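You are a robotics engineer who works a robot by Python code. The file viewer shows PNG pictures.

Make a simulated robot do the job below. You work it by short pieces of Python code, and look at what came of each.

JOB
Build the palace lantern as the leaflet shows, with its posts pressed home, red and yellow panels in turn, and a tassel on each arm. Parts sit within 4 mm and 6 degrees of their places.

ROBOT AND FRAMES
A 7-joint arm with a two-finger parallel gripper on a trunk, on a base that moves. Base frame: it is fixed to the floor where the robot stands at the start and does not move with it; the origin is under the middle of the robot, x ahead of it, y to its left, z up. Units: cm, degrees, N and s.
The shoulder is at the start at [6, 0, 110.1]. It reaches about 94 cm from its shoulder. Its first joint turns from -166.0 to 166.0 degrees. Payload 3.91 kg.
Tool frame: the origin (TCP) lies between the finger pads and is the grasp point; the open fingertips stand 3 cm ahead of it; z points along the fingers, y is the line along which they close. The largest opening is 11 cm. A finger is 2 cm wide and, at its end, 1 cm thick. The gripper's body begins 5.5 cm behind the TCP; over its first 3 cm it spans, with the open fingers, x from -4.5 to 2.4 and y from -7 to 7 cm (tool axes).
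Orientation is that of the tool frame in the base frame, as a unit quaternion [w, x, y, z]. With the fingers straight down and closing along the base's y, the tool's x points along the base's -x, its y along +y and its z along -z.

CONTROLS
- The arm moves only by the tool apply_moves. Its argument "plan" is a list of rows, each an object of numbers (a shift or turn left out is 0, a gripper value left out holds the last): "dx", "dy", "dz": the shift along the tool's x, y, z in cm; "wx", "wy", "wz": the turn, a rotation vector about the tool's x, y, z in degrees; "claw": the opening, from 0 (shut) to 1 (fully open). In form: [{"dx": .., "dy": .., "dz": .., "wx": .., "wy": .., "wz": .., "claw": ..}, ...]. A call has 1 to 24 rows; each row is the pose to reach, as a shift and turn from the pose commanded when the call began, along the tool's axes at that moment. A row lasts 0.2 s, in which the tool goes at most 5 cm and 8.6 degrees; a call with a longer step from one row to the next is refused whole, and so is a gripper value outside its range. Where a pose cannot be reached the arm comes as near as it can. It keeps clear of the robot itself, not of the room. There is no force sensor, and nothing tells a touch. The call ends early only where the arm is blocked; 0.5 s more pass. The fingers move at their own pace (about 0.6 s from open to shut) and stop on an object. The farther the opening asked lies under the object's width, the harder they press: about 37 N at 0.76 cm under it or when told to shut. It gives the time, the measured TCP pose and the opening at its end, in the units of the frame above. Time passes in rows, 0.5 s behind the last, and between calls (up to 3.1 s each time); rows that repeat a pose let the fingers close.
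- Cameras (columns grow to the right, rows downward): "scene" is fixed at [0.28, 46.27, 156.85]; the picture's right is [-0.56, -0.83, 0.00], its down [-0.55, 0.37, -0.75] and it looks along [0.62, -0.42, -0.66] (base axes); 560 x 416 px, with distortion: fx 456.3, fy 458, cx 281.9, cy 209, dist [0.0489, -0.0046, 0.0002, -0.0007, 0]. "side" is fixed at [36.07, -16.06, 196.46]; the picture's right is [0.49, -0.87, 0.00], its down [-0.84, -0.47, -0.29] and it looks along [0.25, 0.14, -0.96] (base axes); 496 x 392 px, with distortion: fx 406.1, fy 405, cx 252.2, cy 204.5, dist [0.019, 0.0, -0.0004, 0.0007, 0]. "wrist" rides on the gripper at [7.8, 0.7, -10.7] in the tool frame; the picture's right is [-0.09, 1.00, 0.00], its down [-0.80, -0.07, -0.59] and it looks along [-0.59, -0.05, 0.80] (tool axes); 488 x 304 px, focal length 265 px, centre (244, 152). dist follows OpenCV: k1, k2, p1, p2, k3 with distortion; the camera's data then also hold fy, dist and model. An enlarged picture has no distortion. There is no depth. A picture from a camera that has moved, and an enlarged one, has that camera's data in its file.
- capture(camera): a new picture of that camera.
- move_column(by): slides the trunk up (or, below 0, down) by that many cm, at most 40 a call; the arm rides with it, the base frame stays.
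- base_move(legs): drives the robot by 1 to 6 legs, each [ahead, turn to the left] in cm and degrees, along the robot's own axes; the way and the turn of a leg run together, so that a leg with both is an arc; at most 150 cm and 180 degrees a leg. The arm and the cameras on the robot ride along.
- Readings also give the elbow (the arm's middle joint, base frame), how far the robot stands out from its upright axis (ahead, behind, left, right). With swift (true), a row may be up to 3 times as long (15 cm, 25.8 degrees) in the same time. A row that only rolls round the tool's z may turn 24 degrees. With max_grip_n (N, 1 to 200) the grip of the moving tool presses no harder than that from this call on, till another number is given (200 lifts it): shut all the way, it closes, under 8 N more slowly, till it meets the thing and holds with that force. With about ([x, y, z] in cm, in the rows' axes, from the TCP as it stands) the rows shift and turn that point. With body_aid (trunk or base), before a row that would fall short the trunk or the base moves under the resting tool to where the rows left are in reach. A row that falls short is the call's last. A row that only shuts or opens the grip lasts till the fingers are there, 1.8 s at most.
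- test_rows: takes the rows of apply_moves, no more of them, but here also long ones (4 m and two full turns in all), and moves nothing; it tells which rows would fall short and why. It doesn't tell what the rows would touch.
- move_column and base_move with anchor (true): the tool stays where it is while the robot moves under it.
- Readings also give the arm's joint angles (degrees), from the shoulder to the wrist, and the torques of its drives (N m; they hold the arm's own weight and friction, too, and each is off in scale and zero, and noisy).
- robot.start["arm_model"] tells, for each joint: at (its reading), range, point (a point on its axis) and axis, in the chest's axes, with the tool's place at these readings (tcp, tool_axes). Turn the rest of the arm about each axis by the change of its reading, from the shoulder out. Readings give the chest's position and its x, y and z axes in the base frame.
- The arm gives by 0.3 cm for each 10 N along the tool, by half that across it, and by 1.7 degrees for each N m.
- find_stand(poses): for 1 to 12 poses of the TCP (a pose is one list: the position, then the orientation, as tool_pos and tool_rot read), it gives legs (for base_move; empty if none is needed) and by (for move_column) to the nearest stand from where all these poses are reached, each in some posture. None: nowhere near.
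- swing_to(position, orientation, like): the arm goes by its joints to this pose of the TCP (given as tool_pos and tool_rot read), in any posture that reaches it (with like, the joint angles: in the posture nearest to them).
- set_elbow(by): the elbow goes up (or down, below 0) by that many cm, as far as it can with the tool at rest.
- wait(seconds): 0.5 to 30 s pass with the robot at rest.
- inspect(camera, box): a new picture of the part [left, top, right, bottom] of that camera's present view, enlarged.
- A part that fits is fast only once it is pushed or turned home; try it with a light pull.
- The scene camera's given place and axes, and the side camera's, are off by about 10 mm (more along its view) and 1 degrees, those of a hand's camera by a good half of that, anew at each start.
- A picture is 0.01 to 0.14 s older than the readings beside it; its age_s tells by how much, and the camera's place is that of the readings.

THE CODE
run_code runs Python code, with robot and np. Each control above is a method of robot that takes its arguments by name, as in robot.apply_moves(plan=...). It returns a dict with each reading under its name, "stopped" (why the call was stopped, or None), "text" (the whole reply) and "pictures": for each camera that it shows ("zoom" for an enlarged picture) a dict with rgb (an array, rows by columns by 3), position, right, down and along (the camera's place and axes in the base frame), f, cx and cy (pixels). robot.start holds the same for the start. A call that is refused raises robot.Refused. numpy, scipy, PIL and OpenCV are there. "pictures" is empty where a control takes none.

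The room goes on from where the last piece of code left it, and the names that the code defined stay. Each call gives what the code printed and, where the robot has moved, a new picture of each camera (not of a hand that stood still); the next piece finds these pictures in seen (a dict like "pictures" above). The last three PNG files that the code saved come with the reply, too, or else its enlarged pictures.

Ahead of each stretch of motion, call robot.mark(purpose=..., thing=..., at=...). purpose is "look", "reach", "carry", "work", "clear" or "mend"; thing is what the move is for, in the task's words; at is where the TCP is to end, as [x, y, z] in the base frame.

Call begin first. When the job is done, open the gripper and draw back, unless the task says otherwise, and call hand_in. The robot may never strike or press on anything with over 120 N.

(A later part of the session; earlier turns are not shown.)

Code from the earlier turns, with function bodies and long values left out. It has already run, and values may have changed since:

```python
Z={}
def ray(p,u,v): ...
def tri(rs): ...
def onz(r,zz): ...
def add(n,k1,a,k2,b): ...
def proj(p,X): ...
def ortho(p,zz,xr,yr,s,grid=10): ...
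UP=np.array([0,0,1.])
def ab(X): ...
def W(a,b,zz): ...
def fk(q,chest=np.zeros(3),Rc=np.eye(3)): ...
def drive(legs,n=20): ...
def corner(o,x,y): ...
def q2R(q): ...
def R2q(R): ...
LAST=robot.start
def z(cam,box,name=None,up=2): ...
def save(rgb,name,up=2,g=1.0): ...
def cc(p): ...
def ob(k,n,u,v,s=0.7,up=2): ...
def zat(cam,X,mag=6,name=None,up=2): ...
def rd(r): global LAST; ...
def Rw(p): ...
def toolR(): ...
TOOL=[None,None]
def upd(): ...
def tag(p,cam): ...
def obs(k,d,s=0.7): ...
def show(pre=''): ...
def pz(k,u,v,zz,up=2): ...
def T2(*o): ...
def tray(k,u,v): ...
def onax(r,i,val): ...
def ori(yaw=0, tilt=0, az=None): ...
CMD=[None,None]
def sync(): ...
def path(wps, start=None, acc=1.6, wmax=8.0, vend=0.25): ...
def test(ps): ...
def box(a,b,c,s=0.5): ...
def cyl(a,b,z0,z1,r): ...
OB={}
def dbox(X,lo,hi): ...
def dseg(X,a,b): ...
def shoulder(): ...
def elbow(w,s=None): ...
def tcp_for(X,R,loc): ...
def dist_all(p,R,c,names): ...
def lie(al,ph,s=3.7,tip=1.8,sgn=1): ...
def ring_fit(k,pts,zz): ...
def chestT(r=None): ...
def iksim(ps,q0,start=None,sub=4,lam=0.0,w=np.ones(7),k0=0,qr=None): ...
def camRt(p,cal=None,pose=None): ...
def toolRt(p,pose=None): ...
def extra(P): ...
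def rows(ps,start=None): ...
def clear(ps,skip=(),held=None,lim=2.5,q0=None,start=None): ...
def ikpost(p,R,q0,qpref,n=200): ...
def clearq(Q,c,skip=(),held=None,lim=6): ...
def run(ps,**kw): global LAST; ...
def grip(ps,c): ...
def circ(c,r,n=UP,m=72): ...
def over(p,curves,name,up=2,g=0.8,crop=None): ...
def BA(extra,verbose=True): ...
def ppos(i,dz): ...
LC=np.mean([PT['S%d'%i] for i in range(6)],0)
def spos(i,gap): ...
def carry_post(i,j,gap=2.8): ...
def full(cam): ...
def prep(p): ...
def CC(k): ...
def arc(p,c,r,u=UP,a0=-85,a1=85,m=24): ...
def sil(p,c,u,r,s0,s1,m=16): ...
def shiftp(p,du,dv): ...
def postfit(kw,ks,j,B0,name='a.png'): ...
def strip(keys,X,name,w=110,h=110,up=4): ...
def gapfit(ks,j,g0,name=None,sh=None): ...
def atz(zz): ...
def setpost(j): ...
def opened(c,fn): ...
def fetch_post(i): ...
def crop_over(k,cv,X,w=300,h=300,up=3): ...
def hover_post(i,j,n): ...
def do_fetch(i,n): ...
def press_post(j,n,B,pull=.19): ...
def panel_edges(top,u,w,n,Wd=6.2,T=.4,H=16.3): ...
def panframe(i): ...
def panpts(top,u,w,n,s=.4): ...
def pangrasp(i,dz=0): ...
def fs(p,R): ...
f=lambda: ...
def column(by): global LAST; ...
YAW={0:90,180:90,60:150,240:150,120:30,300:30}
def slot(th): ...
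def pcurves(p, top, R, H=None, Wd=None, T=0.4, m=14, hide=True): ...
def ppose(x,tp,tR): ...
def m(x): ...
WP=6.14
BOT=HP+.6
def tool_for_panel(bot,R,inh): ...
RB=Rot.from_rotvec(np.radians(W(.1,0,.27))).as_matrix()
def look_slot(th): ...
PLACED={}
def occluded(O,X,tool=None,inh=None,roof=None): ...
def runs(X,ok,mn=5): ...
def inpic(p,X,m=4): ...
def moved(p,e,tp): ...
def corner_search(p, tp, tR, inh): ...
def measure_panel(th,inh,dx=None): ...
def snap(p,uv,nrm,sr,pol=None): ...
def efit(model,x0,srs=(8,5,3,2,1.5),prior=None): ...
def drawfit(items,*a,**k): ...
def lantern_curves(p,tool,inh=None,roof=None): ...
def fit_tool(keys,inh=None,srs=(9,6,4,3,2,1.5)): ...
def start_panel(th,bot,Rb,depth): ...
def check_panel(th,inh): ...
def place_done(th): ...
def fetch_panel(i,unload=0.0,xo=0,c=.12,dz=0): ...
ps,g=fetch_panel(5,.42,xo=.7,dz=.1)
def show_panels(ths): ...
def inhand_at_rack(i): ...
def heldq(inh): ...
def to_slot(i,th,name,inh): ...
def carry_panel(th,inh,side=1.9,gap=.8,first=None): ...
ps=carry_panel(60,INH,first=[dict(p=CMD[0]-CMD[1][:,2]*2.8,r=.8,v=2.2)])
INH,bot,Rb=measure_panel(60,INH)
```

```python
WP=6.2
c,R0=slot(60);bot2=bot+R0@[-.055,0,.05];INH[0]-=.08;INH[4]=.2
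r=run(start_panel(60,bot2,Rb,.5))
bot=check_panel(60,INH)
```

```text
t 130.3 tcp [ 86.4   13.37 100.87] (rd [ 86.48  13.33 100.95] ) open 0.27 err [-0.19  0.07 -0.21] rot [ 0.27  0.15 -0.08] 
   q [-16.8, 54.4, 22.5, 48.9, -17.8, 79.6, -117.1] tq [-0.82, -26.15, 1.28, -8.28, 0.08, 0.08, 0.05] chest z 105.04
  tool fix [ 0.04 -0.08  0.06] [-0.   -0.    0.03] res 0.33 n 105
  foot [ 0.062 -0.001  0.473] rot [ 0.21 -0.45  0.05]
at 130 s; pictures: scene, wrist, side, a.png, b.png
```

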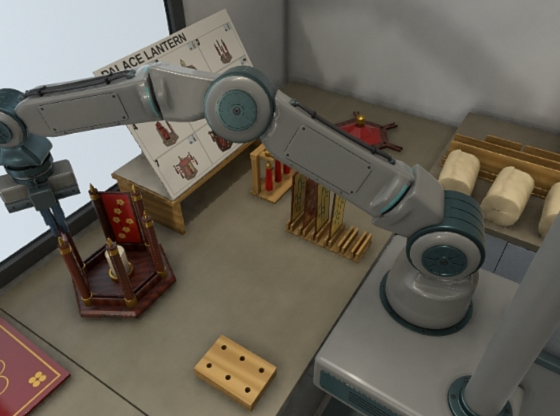

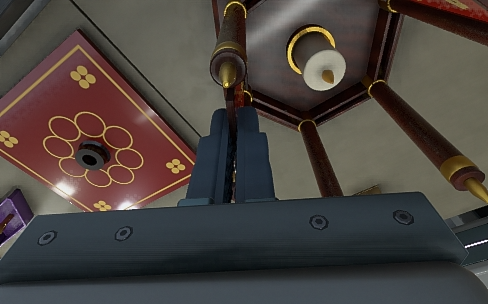

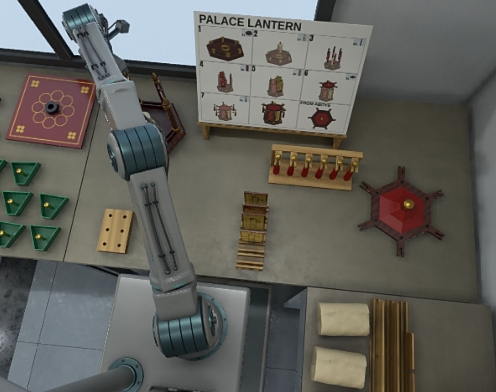

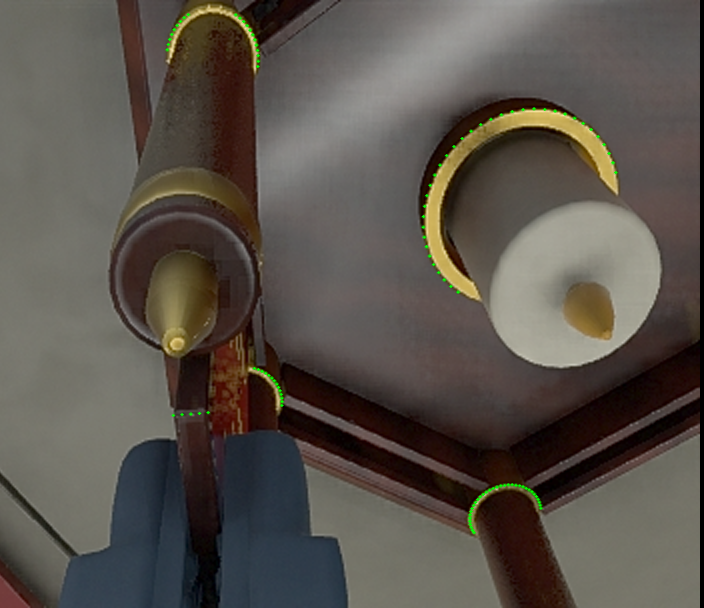

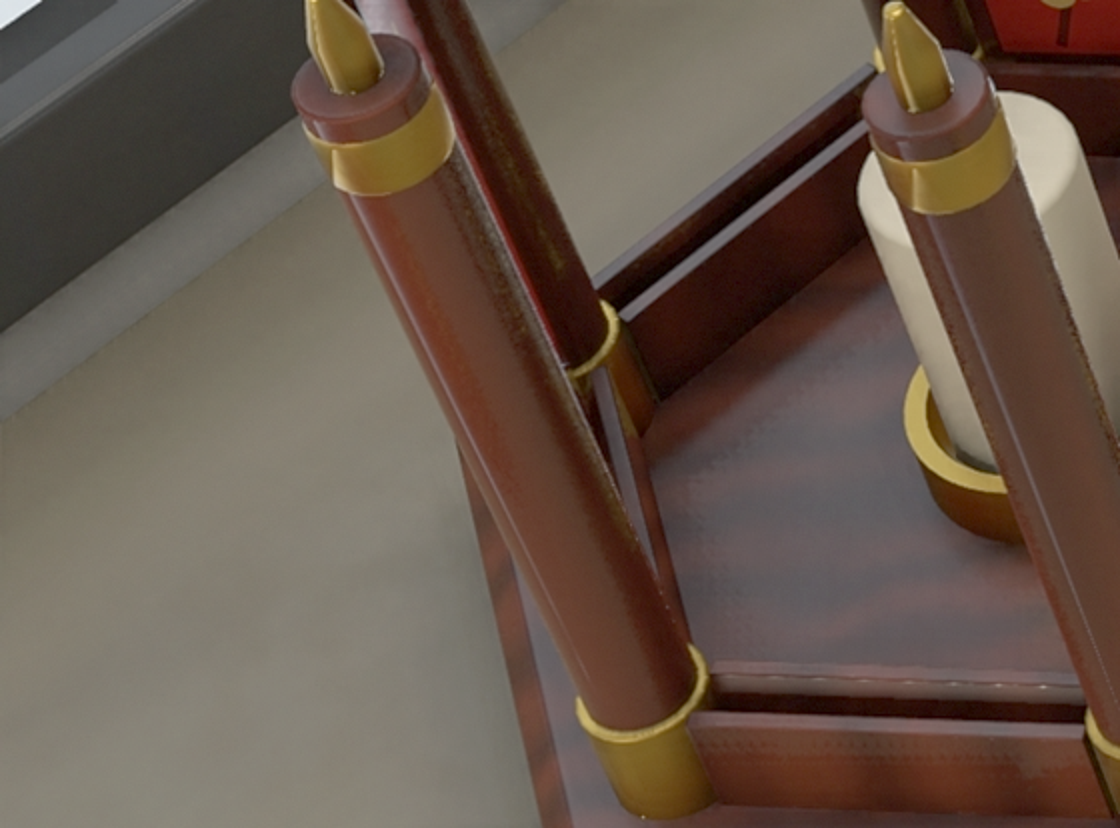

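```python
def seat_panel(th,bot,inh):
    c,R=slot(th);dep=c[2]-bot[2];d=c-bot;d[2]=0;tq=LAST['joint torques'];z0=TOOL[0][2]
    r=run(path([dict(p=CMD[0]+d*.5-UP*(2.2-dep+.4),v=.8)],acc=.5,vend=.2))
    bot=check_panel(th,inh);dep=c[2]-bot[2];print('  depth %.2f, J2 load change %.1f'%(dep,r['joint torques'][1]-tq[1]))
    assert 1.98<dep<2.4;place_done(th)
seat_panel(60,bot,INH)
PB=W(.2,-.15,.15)
ps,g=fetch_panel(2,.38,xo=.3);Q=clear(ps,lim=1.5)
```

```text
t 131.2 tcp [86.23 13.4  99.29] (rd [86.36 13.29 99.38] ) open 0.27 err [-0.33  0.09  0.33] rot [ 0.25 -0.08 -0.08] 
   q [-16.6, 54.7, 22.4, 51.1, -18.0, 77.0, -116.7] tq [-0.74, -19.68, 0.05, -5.2, -0.17, -0.27, 0.1] chest z 105.18
  tool fix [ 0.07 -0.09  0.08] [-0.   -0.    0.03] res 0.36 n 107
  foot [-0.009  0.013  2.035] rot [ 0.31 -0.24  0.05]
  depth 2.04, J2 load change 6.5
22 rows, reach 35.3..70.6 {('L5', 'fing'): (1.35, 0), ('slot60', 'fing'): (0.0, 0), ('pan2', 'fing'): (0.0, 21), ('pan3', 'fing'): (0.49, 20), ('pan1', 'fing'): (1.1, 20)}
  q end [  25.    6.    3.  134.    1.   38. -114.] min [ -18.   -0.    3.   44.  -18.   38. -118.] max [  25.   55.   24.  134.    1.   85. -110.] maxstep [ 4.  8.  3. 15.  2.  6.  2.] elbow [ 32. -18. 143.]
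at 131 s; pictures: scene, wrist, side, a.png, b.png
```

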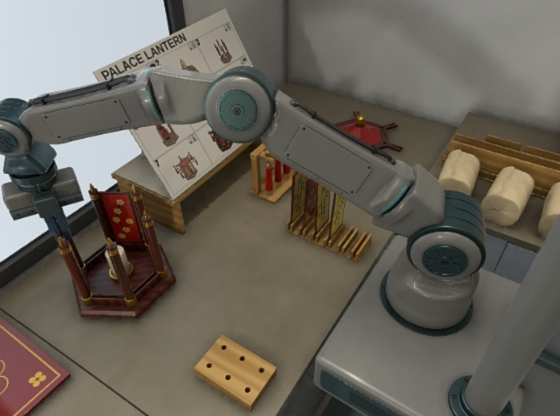

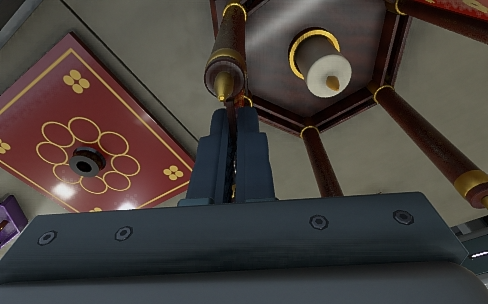

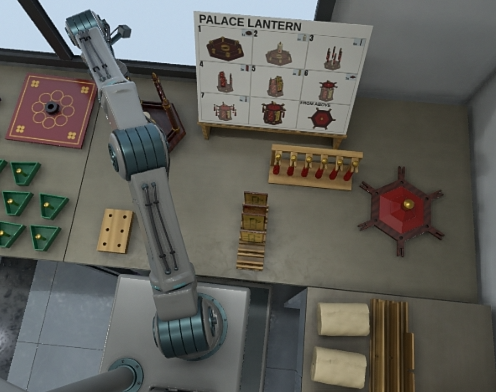

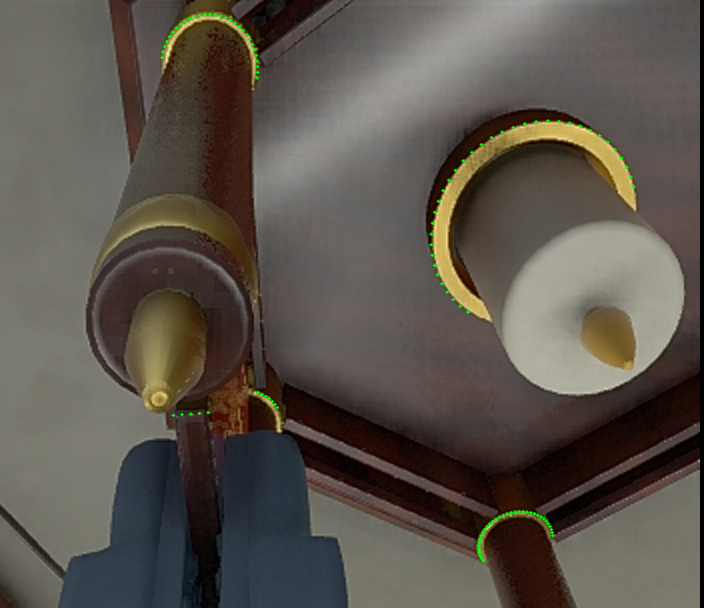

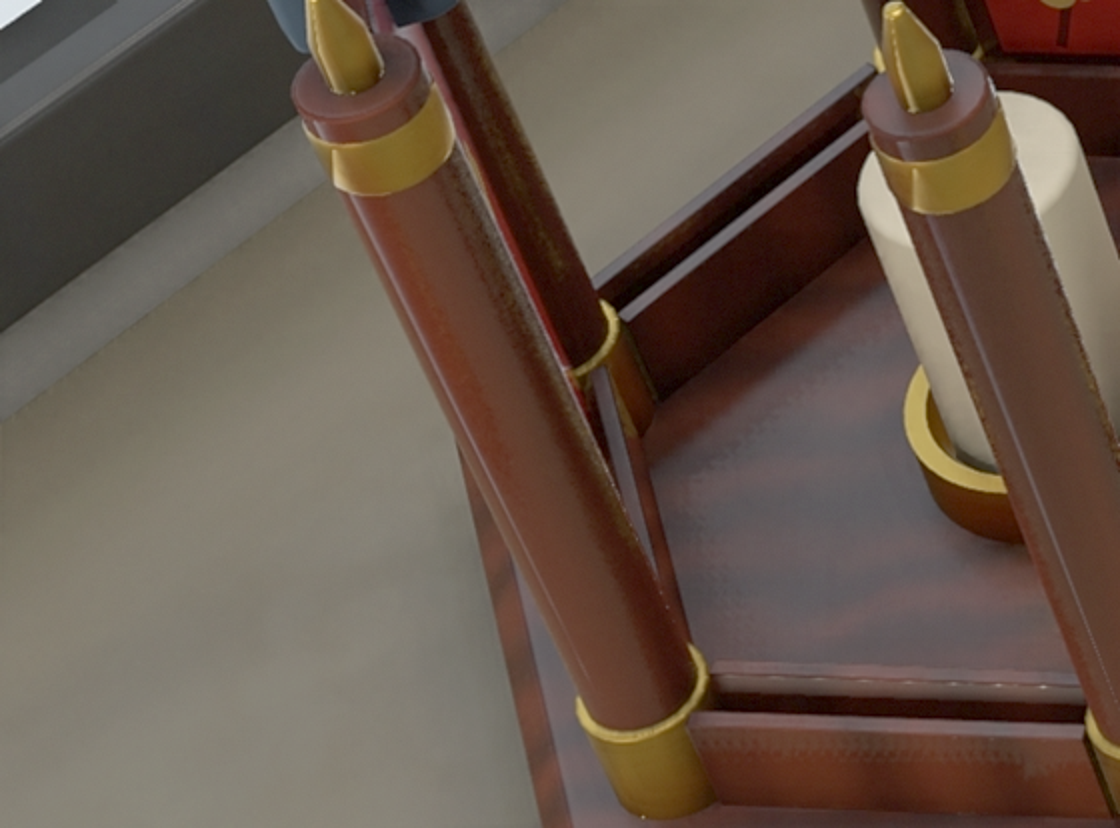

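```python
ps,g=fetch_panel(2,.5,xo=.3)
robot.mark(purpose='reach',thing='red panel 3',at=g.tolist())
r=run(ps)
Z['wg']=z('wrist',[115,0,355,150]);save(Z['wg']['rgb'],'a.png',2,.65)
show_panels([300,60])
INH=inhand_at_rack(2);print(INH)
```

```text
t 136.5 tcp [ 55.95 -27.98  97.54] (rd [ 55.9  -27.92  97.6 ] ) open 0.27 err [-0.17  0.09 -0.21] rot [ 0.39 -0.28 -0.  ] 
   q [25.2, 5.3, 3.1, 134.9, 1.2, 38.2, -114.3] tq [-0.06, -9.46, -1.06, -5.82, -0.02, 0.26, -0.06] chest z 105.06
[-0.356  0.     0.54   0.     0.742  0.   ]
at 137 s; pictures: scene, wrist, side, a.png, b.png, c.png
```

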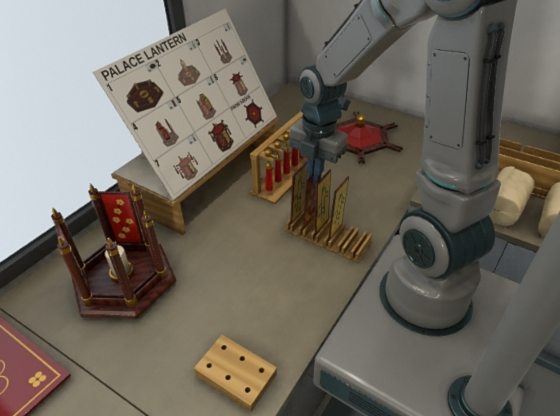

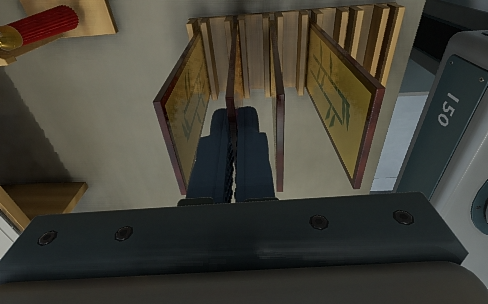

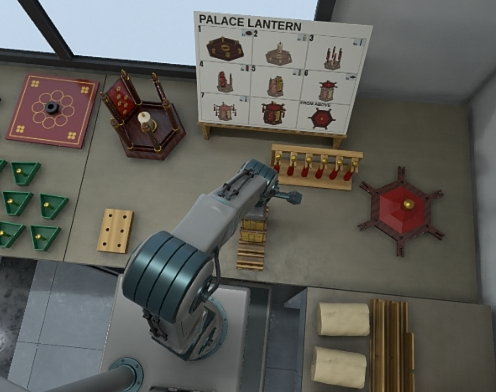

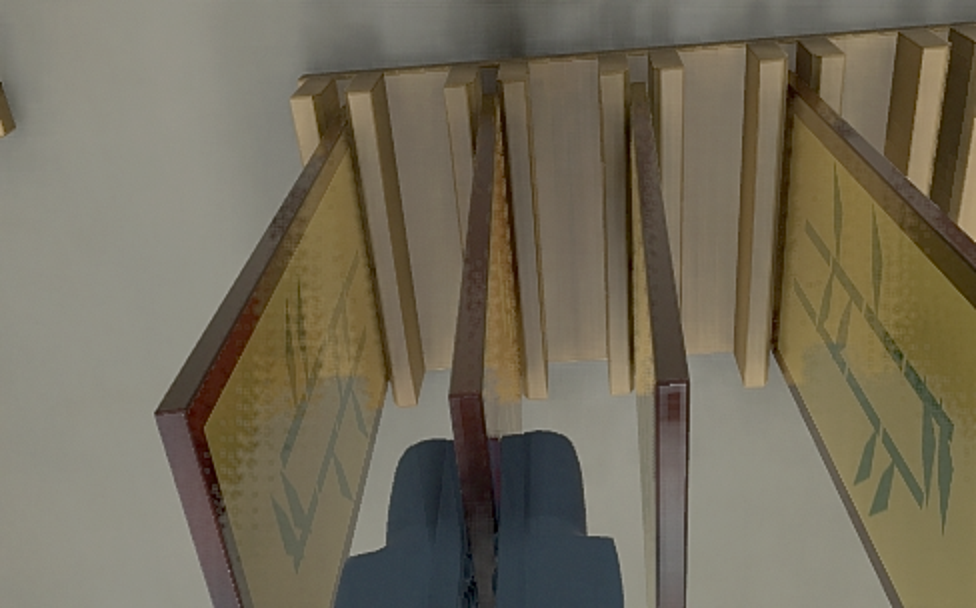

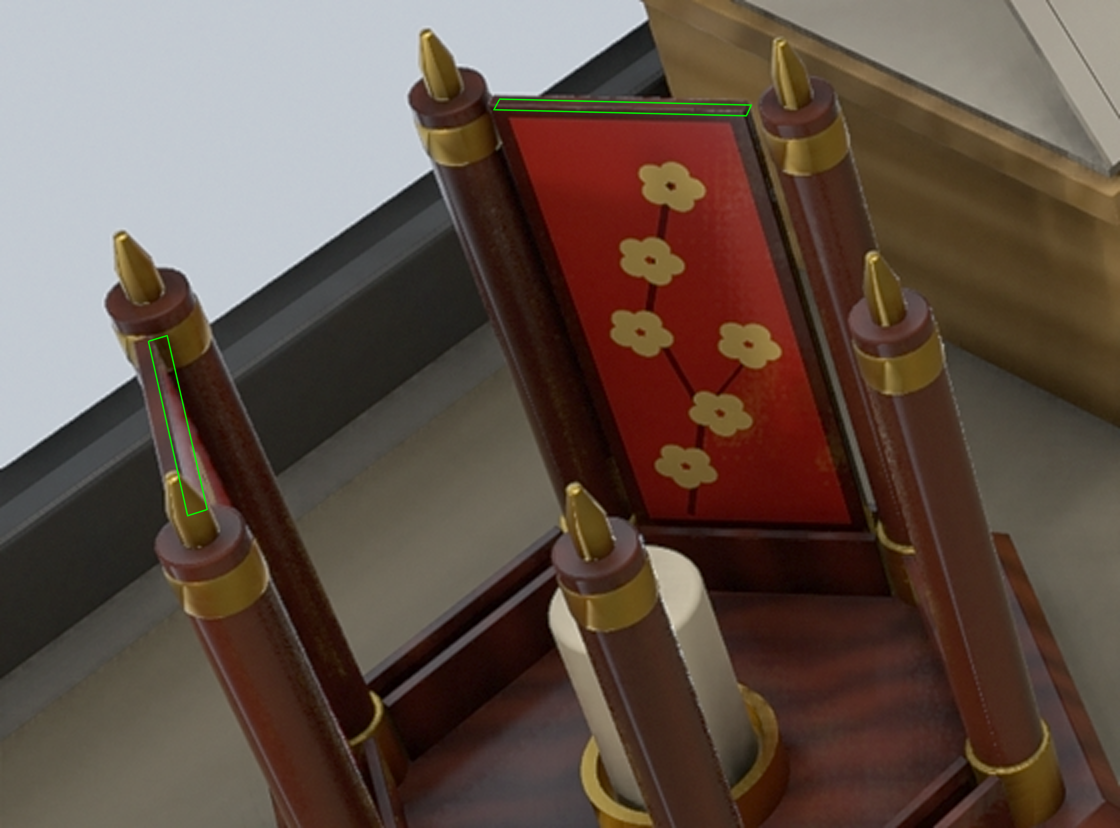

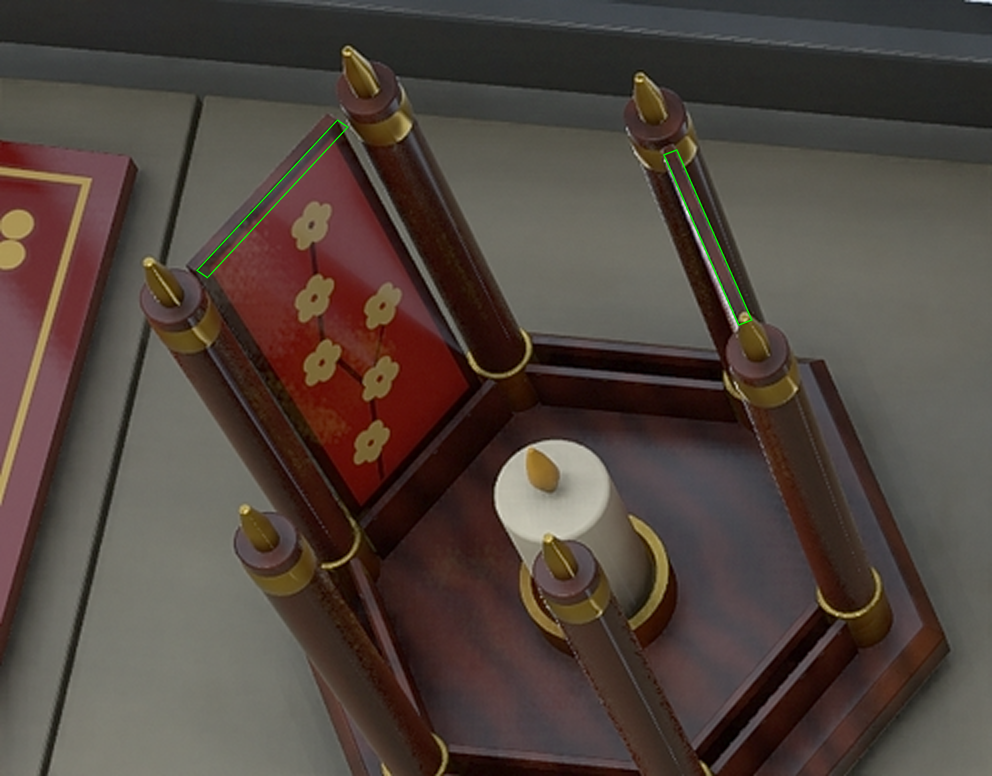

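```python
def to_slot(i,th,name):
    global INH
    del OB['pan%d'%i]
    ps=carry_panel(th,INH,first=[dict(p=CMD[0]-CMD[1][:,2]*2.8,r=.8,v=2.2)]);Q=clear(ps,skip=('prack',),held=heldq(INH),lim=2)
    assert len(ps)<=24
    robot.mark(purpose='carry',thing=name,at=(slot(th)[0]+UP*(BOT-2.2)).tolist())
    return ps
INH[4]-=.15
ps=to_slot(2,180,'red panel 3')
r=run(ps);look_slot(180)
INH,bot,Rb=measure_panel(180,INH)
```

```text
14 rows, reach 35.7..55.5 {('pan3', 'fing'): (1.56, 0), ('base', 'held'): (0.91, 13), ('L2', 'held'): (1.09, 13), ('L3', 'held'): (1.02, 13)}
  q end [ -8.  29.  25.  94. -13.  60. -55.] min [  -8.   -4.    3.   94.  -13.   40. -114.] max [ 25.  29.  26. 134.   1.  60. -54.] maxstep [5. 5. 4. 6. 3. 4. 9.] elbow [ 46. -11. 137.]
t 139.7 tcp [ 72.74   7.05 102.14] (rd [ 72.74   6.82 102.21] ) open 0.27 err [-0.27  0.04 -0.16] rot [ 0.09 -0.2   0.23] 
   q [-6.3, 28.4, 26.6, 94.7, -13.6, 59.7, -54.1] tq [-1.31, -17.48, 0.71, -7.82, -0.04, 0.03, 0.13] chest z 105.04
  tool fix [-0.08 -0.09  0.05] [-0.01 -0.   -0.  ] res 0.17 n 90
  end 0 [(np.float64(-0.05), np.float32(0.43)), (np.float64(0.05), np.float32(0.83)), (np.float64(0.11), np.float32(0.54))]
  end 16.35 [(np.float64(0.01), np.float32(2.42))]
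  in hand [-0.314  0.014  0.54  -0.032  0.458 -0.008] res 0.19 
  foot in slot frame [ 0.029  2.099 -0.741] rot [ 0.17 -0.32 -0.5 ]
at 140 s; pictures: scene, wrist, side, c.png, a.png, b.png
```

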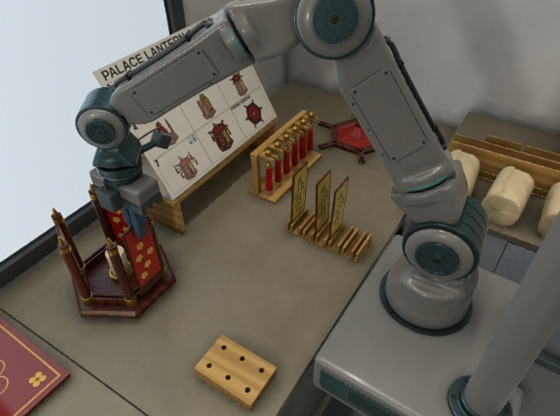

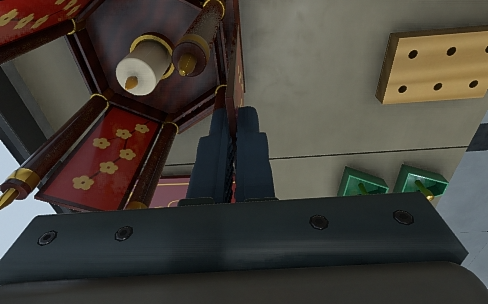

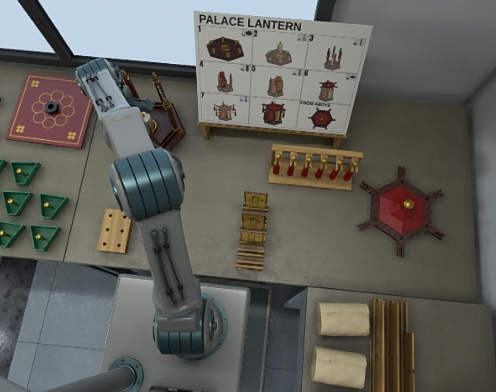

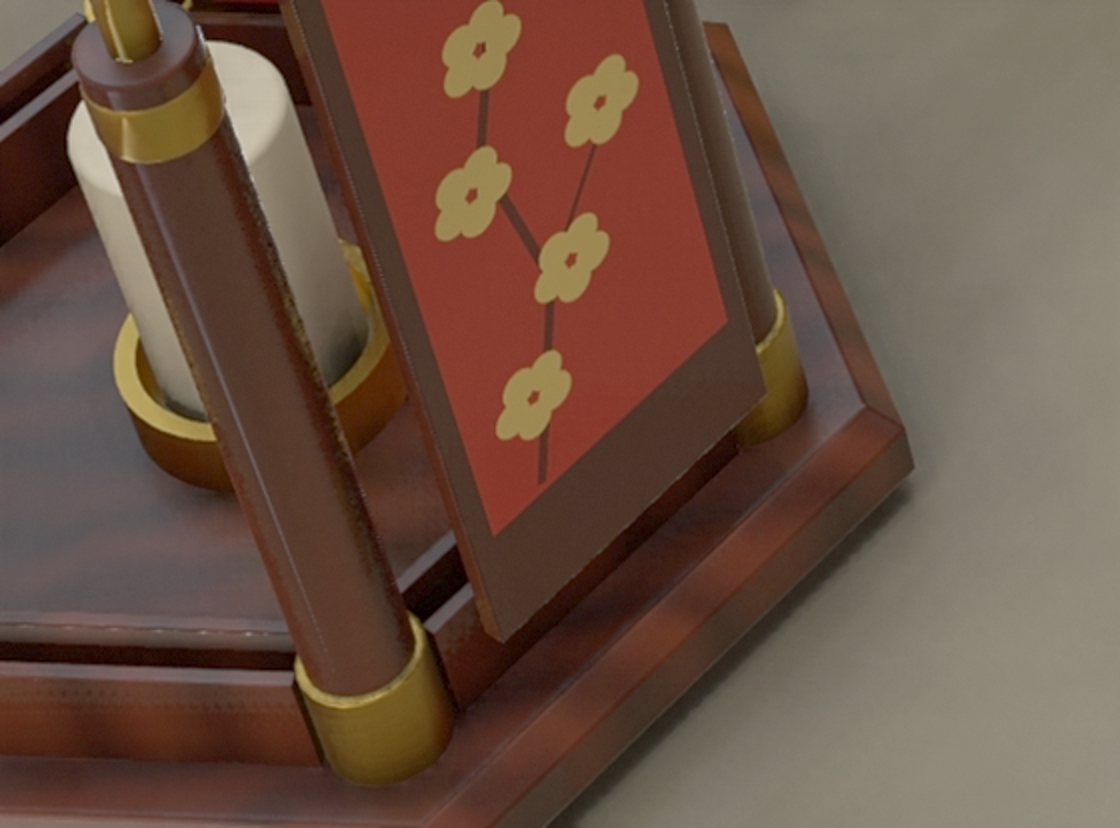

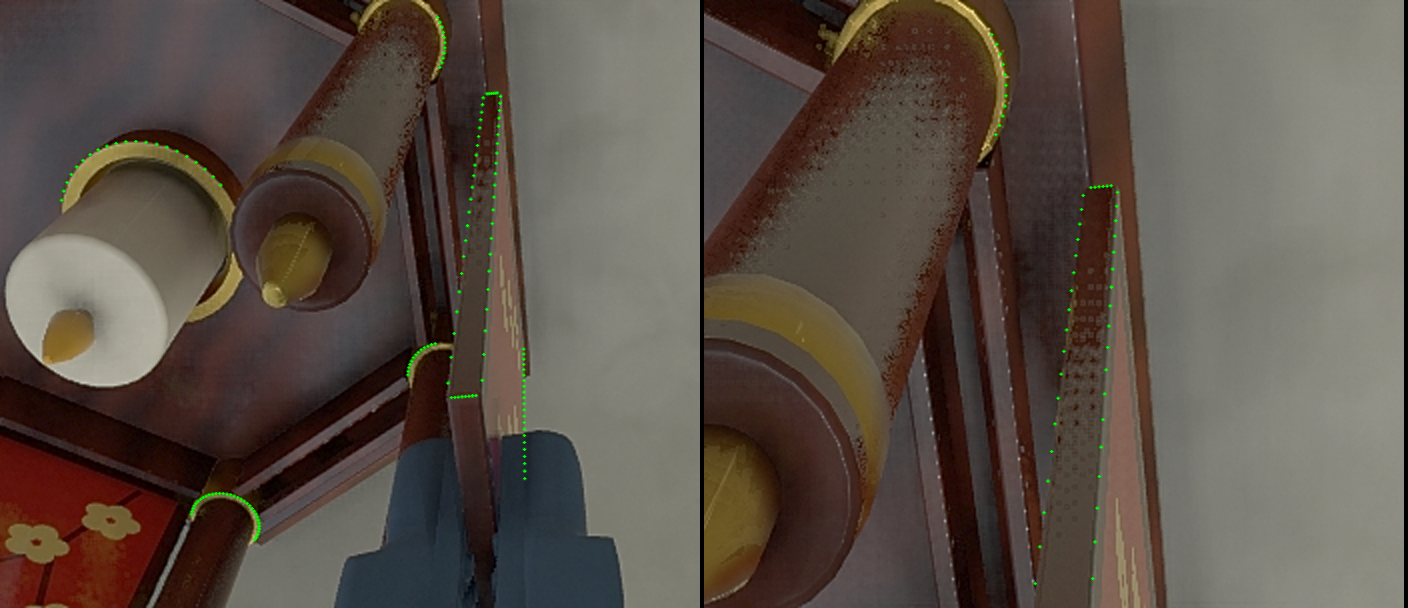

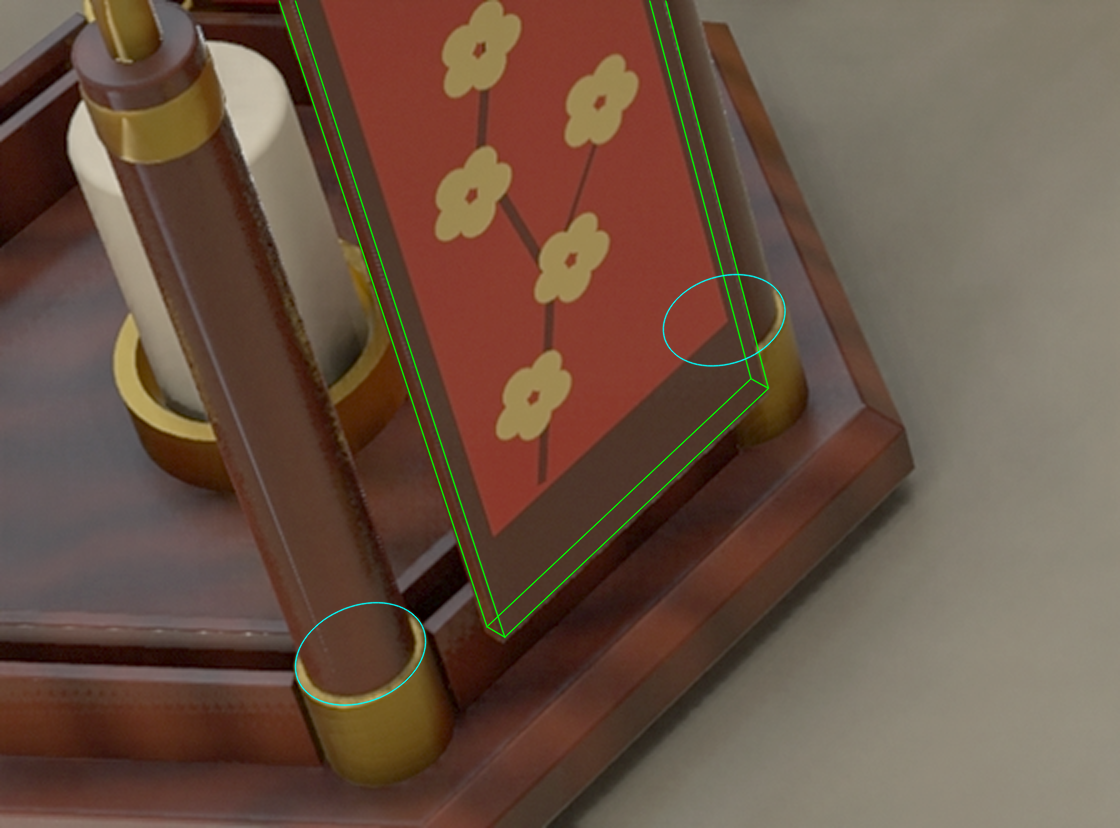

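```python
def insert_panel(th,bot,adj=(0,0,0)):
    c,R0=slot(th);tq=LAST['joint torques']
    r=run(start_panel(th,bot+R0@np.array(adj),None,.5))
    b=check_panel(th,INH);dep=c[2]-b[2]
    assert dep>.33 and abs(r['joint torques'][1]-tq[1])<3,'not in'
    seat_panel(th,b+R0@np.array([adj[0],adj[1],0]),INH)
insert_panel(180,bot,(-.05,0,.04))
```

```text
t 141.4 tcp [ 74.84   7.04 100.99] (rd [ 74.89   7.04 100.87] ) open 0.27 err [-0.26  0.06 -0.11] rot [0.02 0.   0.06] 
   q [-6.8, 32.1, 25.8, 90.7, -14.7, 60.3, -54.6] tq [-0.8, -19.82, 1.18, -8.28, -0.16, -0.18, 0.06] chest z 105.04
  tool fix [-0.04 -0.    0.  ] [-0.   -0.    0.02] res 0.21 n 102
  foot [-0.041  0.01   0.46 ] rot [-0.04 -0.25 -0.36]
t 142.6 tcp [74.83  7.22 99.37] (rd [74.88  6.99 99.35] ) open 0.27 err [-0.27  0.29  0.41] rot [-0.19 -0.13  0.02] 
   q [-7.2, 33.2, 25.3, 91.7, -15.5, 58.3, -54.0] tq [-0.46, -14.55, -0.14, -5.49, -0.12, -0.29, 0.02] chest z 105.07
  tool fix [-0.03 -0.15  0.01] [-0.01 -0.01  0.02] res 0.25 n 94
  foot [-0.009 -0.035  2.073] rot [ 0.09 -0.03 -0.33]
  depth 2.07, J2 load change 5.3
at 143 s; pictures: scene, wrist, side, a.png, b.png
```

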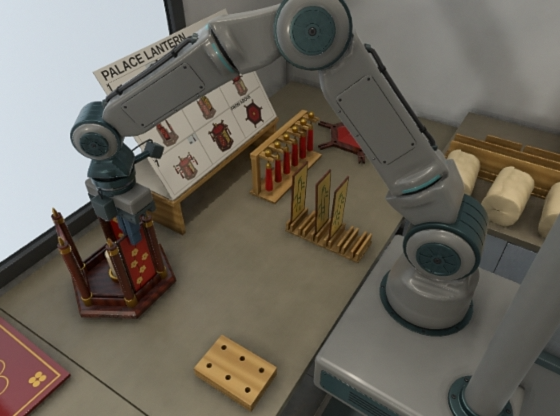

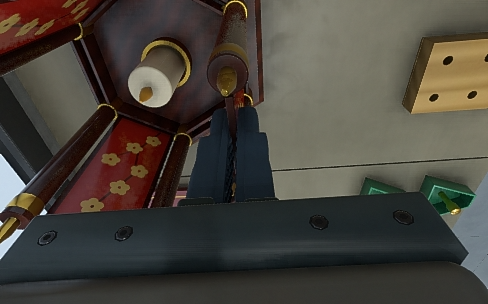

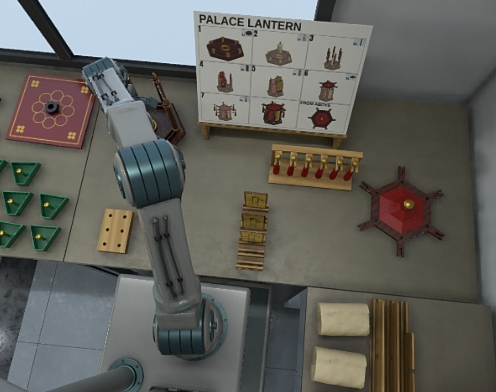

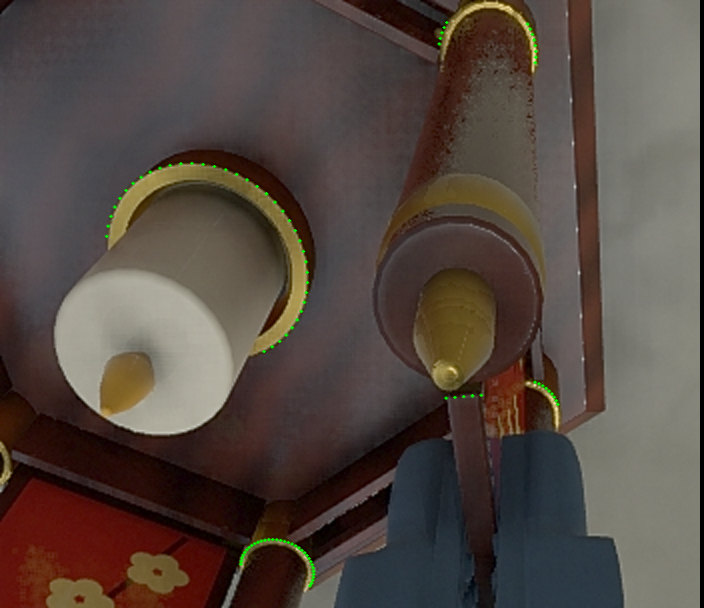

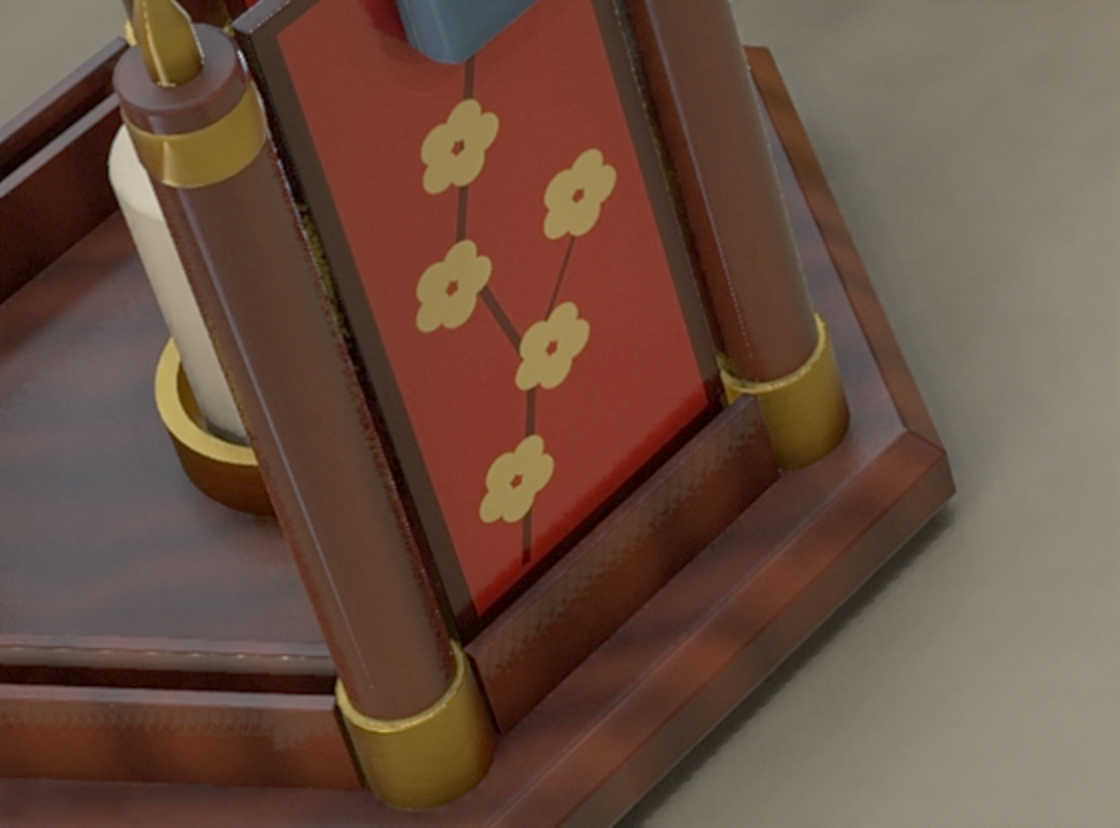

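```python
def seat_panel(th,bot,inh):
    c,R=slot(th);dep=c[2]-bot[2];d=c-bot;d[2]=0;tq=LAST['joint torques']
    r=run(path([dict(p=CMD[0]+d*.5-UP*(2.25-dep),v=.8)],acc=.5,vend=.2))
    bot=check_panel(th,inh);dep=c[2]-bot[2];print('  depth %.2f, J2 load change %.1f'%(dep,r['joint torques'][1]-tq[1]))
    assert 1.95<dep<2.4;place_done(th)
def get_panel(i,name,unload=0,xo=.3):
    global INH
    ps,g=fetch_panel(i,unload,xo=xo);Q=clear(ps,lim=1.5);assert len(ps)<=24 and Q[:,3].max()<146
    robot.mark(purpose='reach',thing=name,at=g.tolist())
    r=run(ps);assert .2<r['opening']<.45
    Z['wg']=z('wrist',[115,0,355,150])
    INH=inhand_at_rack(i);INH[4]-=.2;print(INH)
get_panel(1,'yellow panel 1',.5)
show_panels([300,60,180])
ps=to_slot(1,0,'yellow panel 1')
```

```text
19 rows, reach 38.4..58.2 {('slot180', 'fing'): (0.0, 0), ('pan1', 'fing'): (0.0, 18)}
  q end [  30.   10.   11.  129.   -2.   40. -109.] min [  -7.    4.   11.   87.  -15.   40. -110.] max [ 31.  34.  28. 129.  -0.  66. -54.] maxstep [5. 7. 3. 9. 3. 4. 8.] elbow [ 34. -20. 142.]
t 147.2 tcp [ 59.38 -27.87  97.46] (rd [ 59.32 -28.01  97.54] ) open 0.27 err [-0.12  0.22 -0.29] rot [-0.01  0.04 -0.16] 
   q [28.9, 9.6, 9.8, 129.4, -1.6, 39.7, -109.0] tq [0.25, -11.1, -0.76, -6.14, 0.04, 0.08, 0.01] chest z 105.03
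[-0.23   0.     0.456  0.     0.148  0.   ]
22 rows, reach 38.7..71.6 {('L2', 'held'): (1.55, 12), ('L0', 'held'): (1.08, 21), ('L5', 'held'): (1.09, 21), ('slot300', 'held'): (1.81, 21), ('slot60', 'held'): (1.8, 21), ('base', 'held'): (1.29, 21)}
  q end [ -9.  52.  26.  53. -20.  79. -61.] min [ -12.   -3.   10.   37.  -20.   41. -111.] max [ 29.  52.  30. 128.   1.  99. -61.] maxstep [ 6.  9.  4. 15.  3.  8.  8.] elbow [ 57.  -9. 126.]
at 147 s; pictures: scene, wrist, side, b.png, c.png
```

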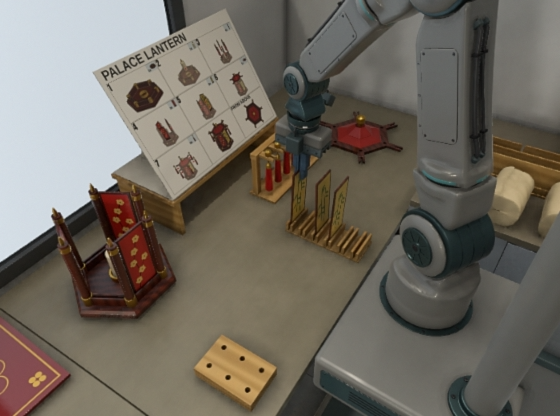

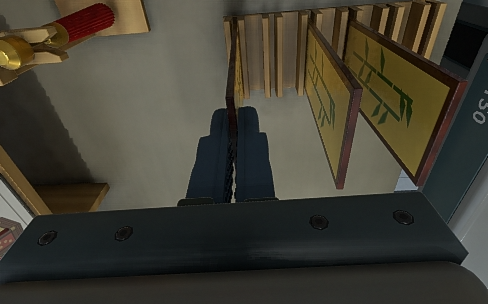

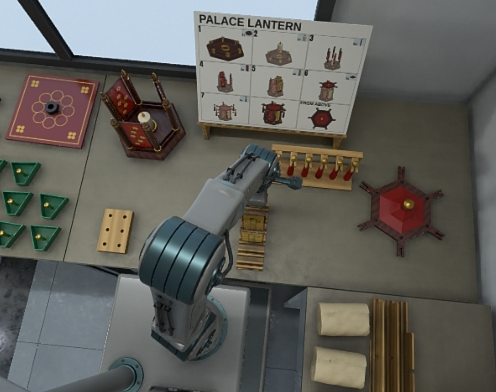

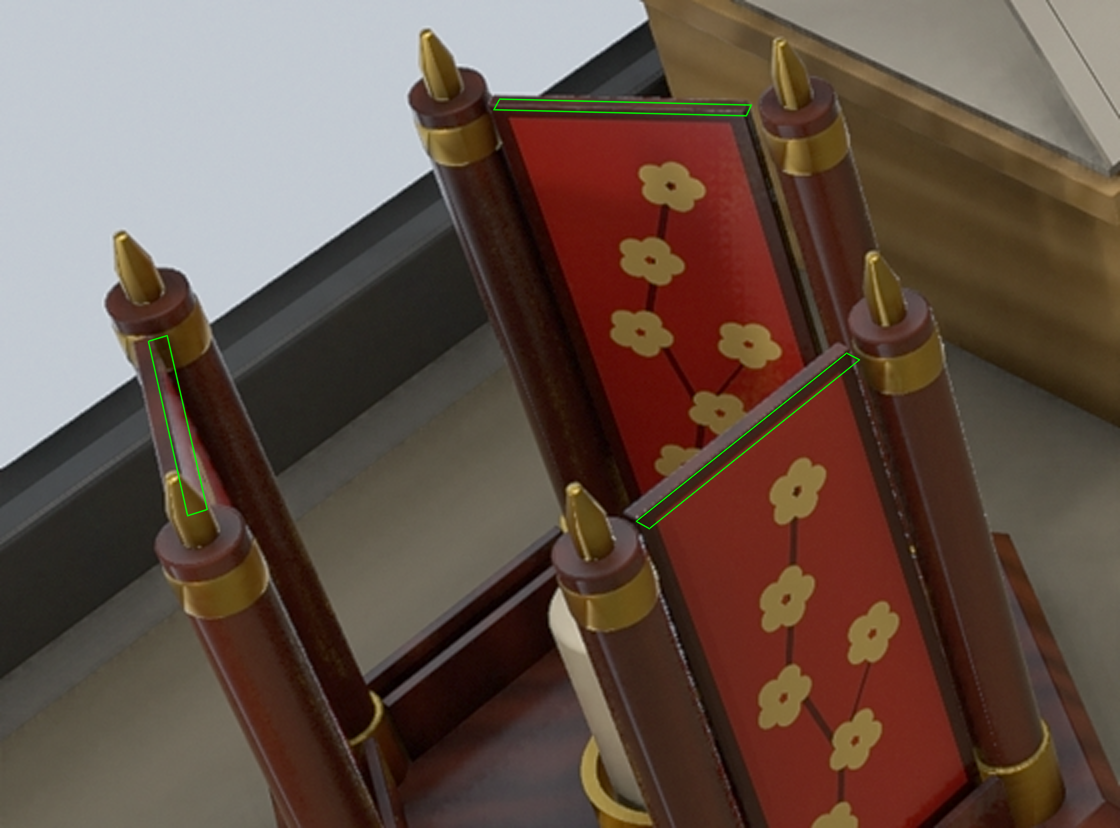

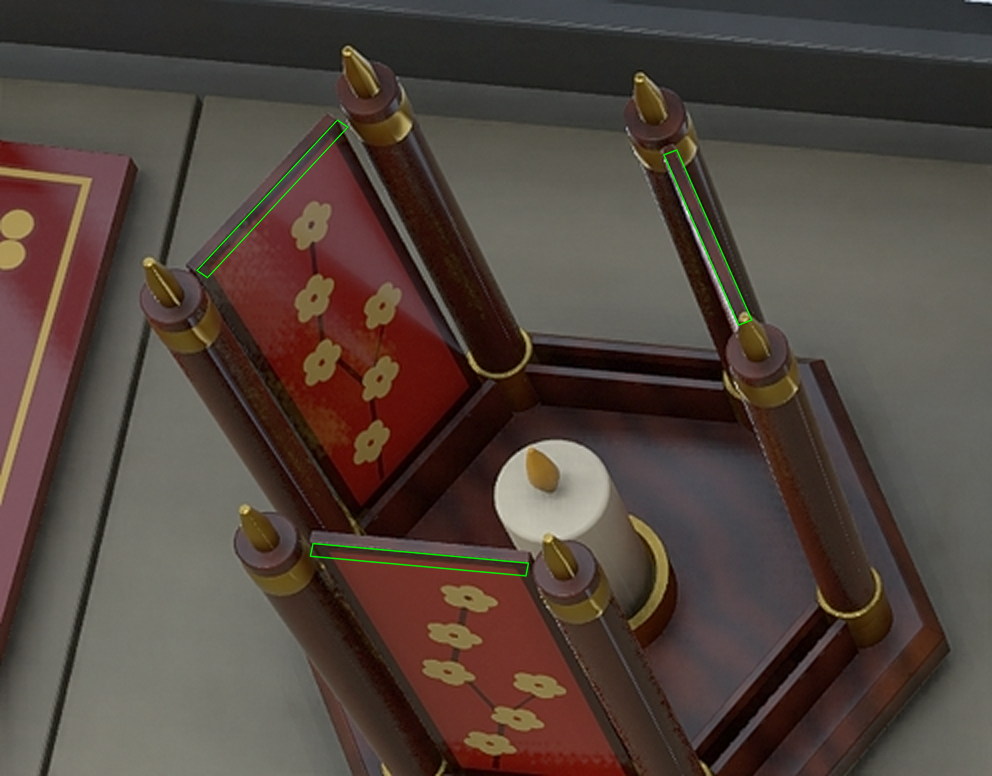

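```python
r=run(ps);look_slot(0)
INH,bot,Rb=measure_panel(0,INH)
```

```text
t 152.1 tcp [ 87.43   6.96 102.13] (rd [ 87.44   6.83 102.11] ) open 0.27 err [-0.28 -0.09 -0.09] rot [-0.1   0.12  0.11] 
   q [-9.0, 51.0, 26.1, 54.7, -20.3, 78.2, -60.5] tq [-0.43, -25.65, 1.72, -7.86, -0.01, 0.01, 0.09] chest z 105.05
  tool fix [ 0.05 -0.04 -0.  ] [-0.   -0.01  0.03] res 0.26 n 113
  end 0 [(np.float64(0.04), np.float32(1.54)), (np.float64(0.46), np.float32(2.48)), (np.float64(0.52), np.float32(2.63))]
  end 16.35 [(np.float64(-0.54), np.float32(1.43)), (np.float64(-0.46), np.float32(1.04)), (np.float64(-0.17), np.float32(0.85))]
  in hand [ 0.21   0.038  0.456  0.209 -3.197  0.268] res 0.36 
  foot in slot frame [-0.354  2.025 -0.785] rot [ 0.09 -3.34 -0.13]
at 152 s; pictures: scene, wrist, side, c.png, a.png, b.png
```

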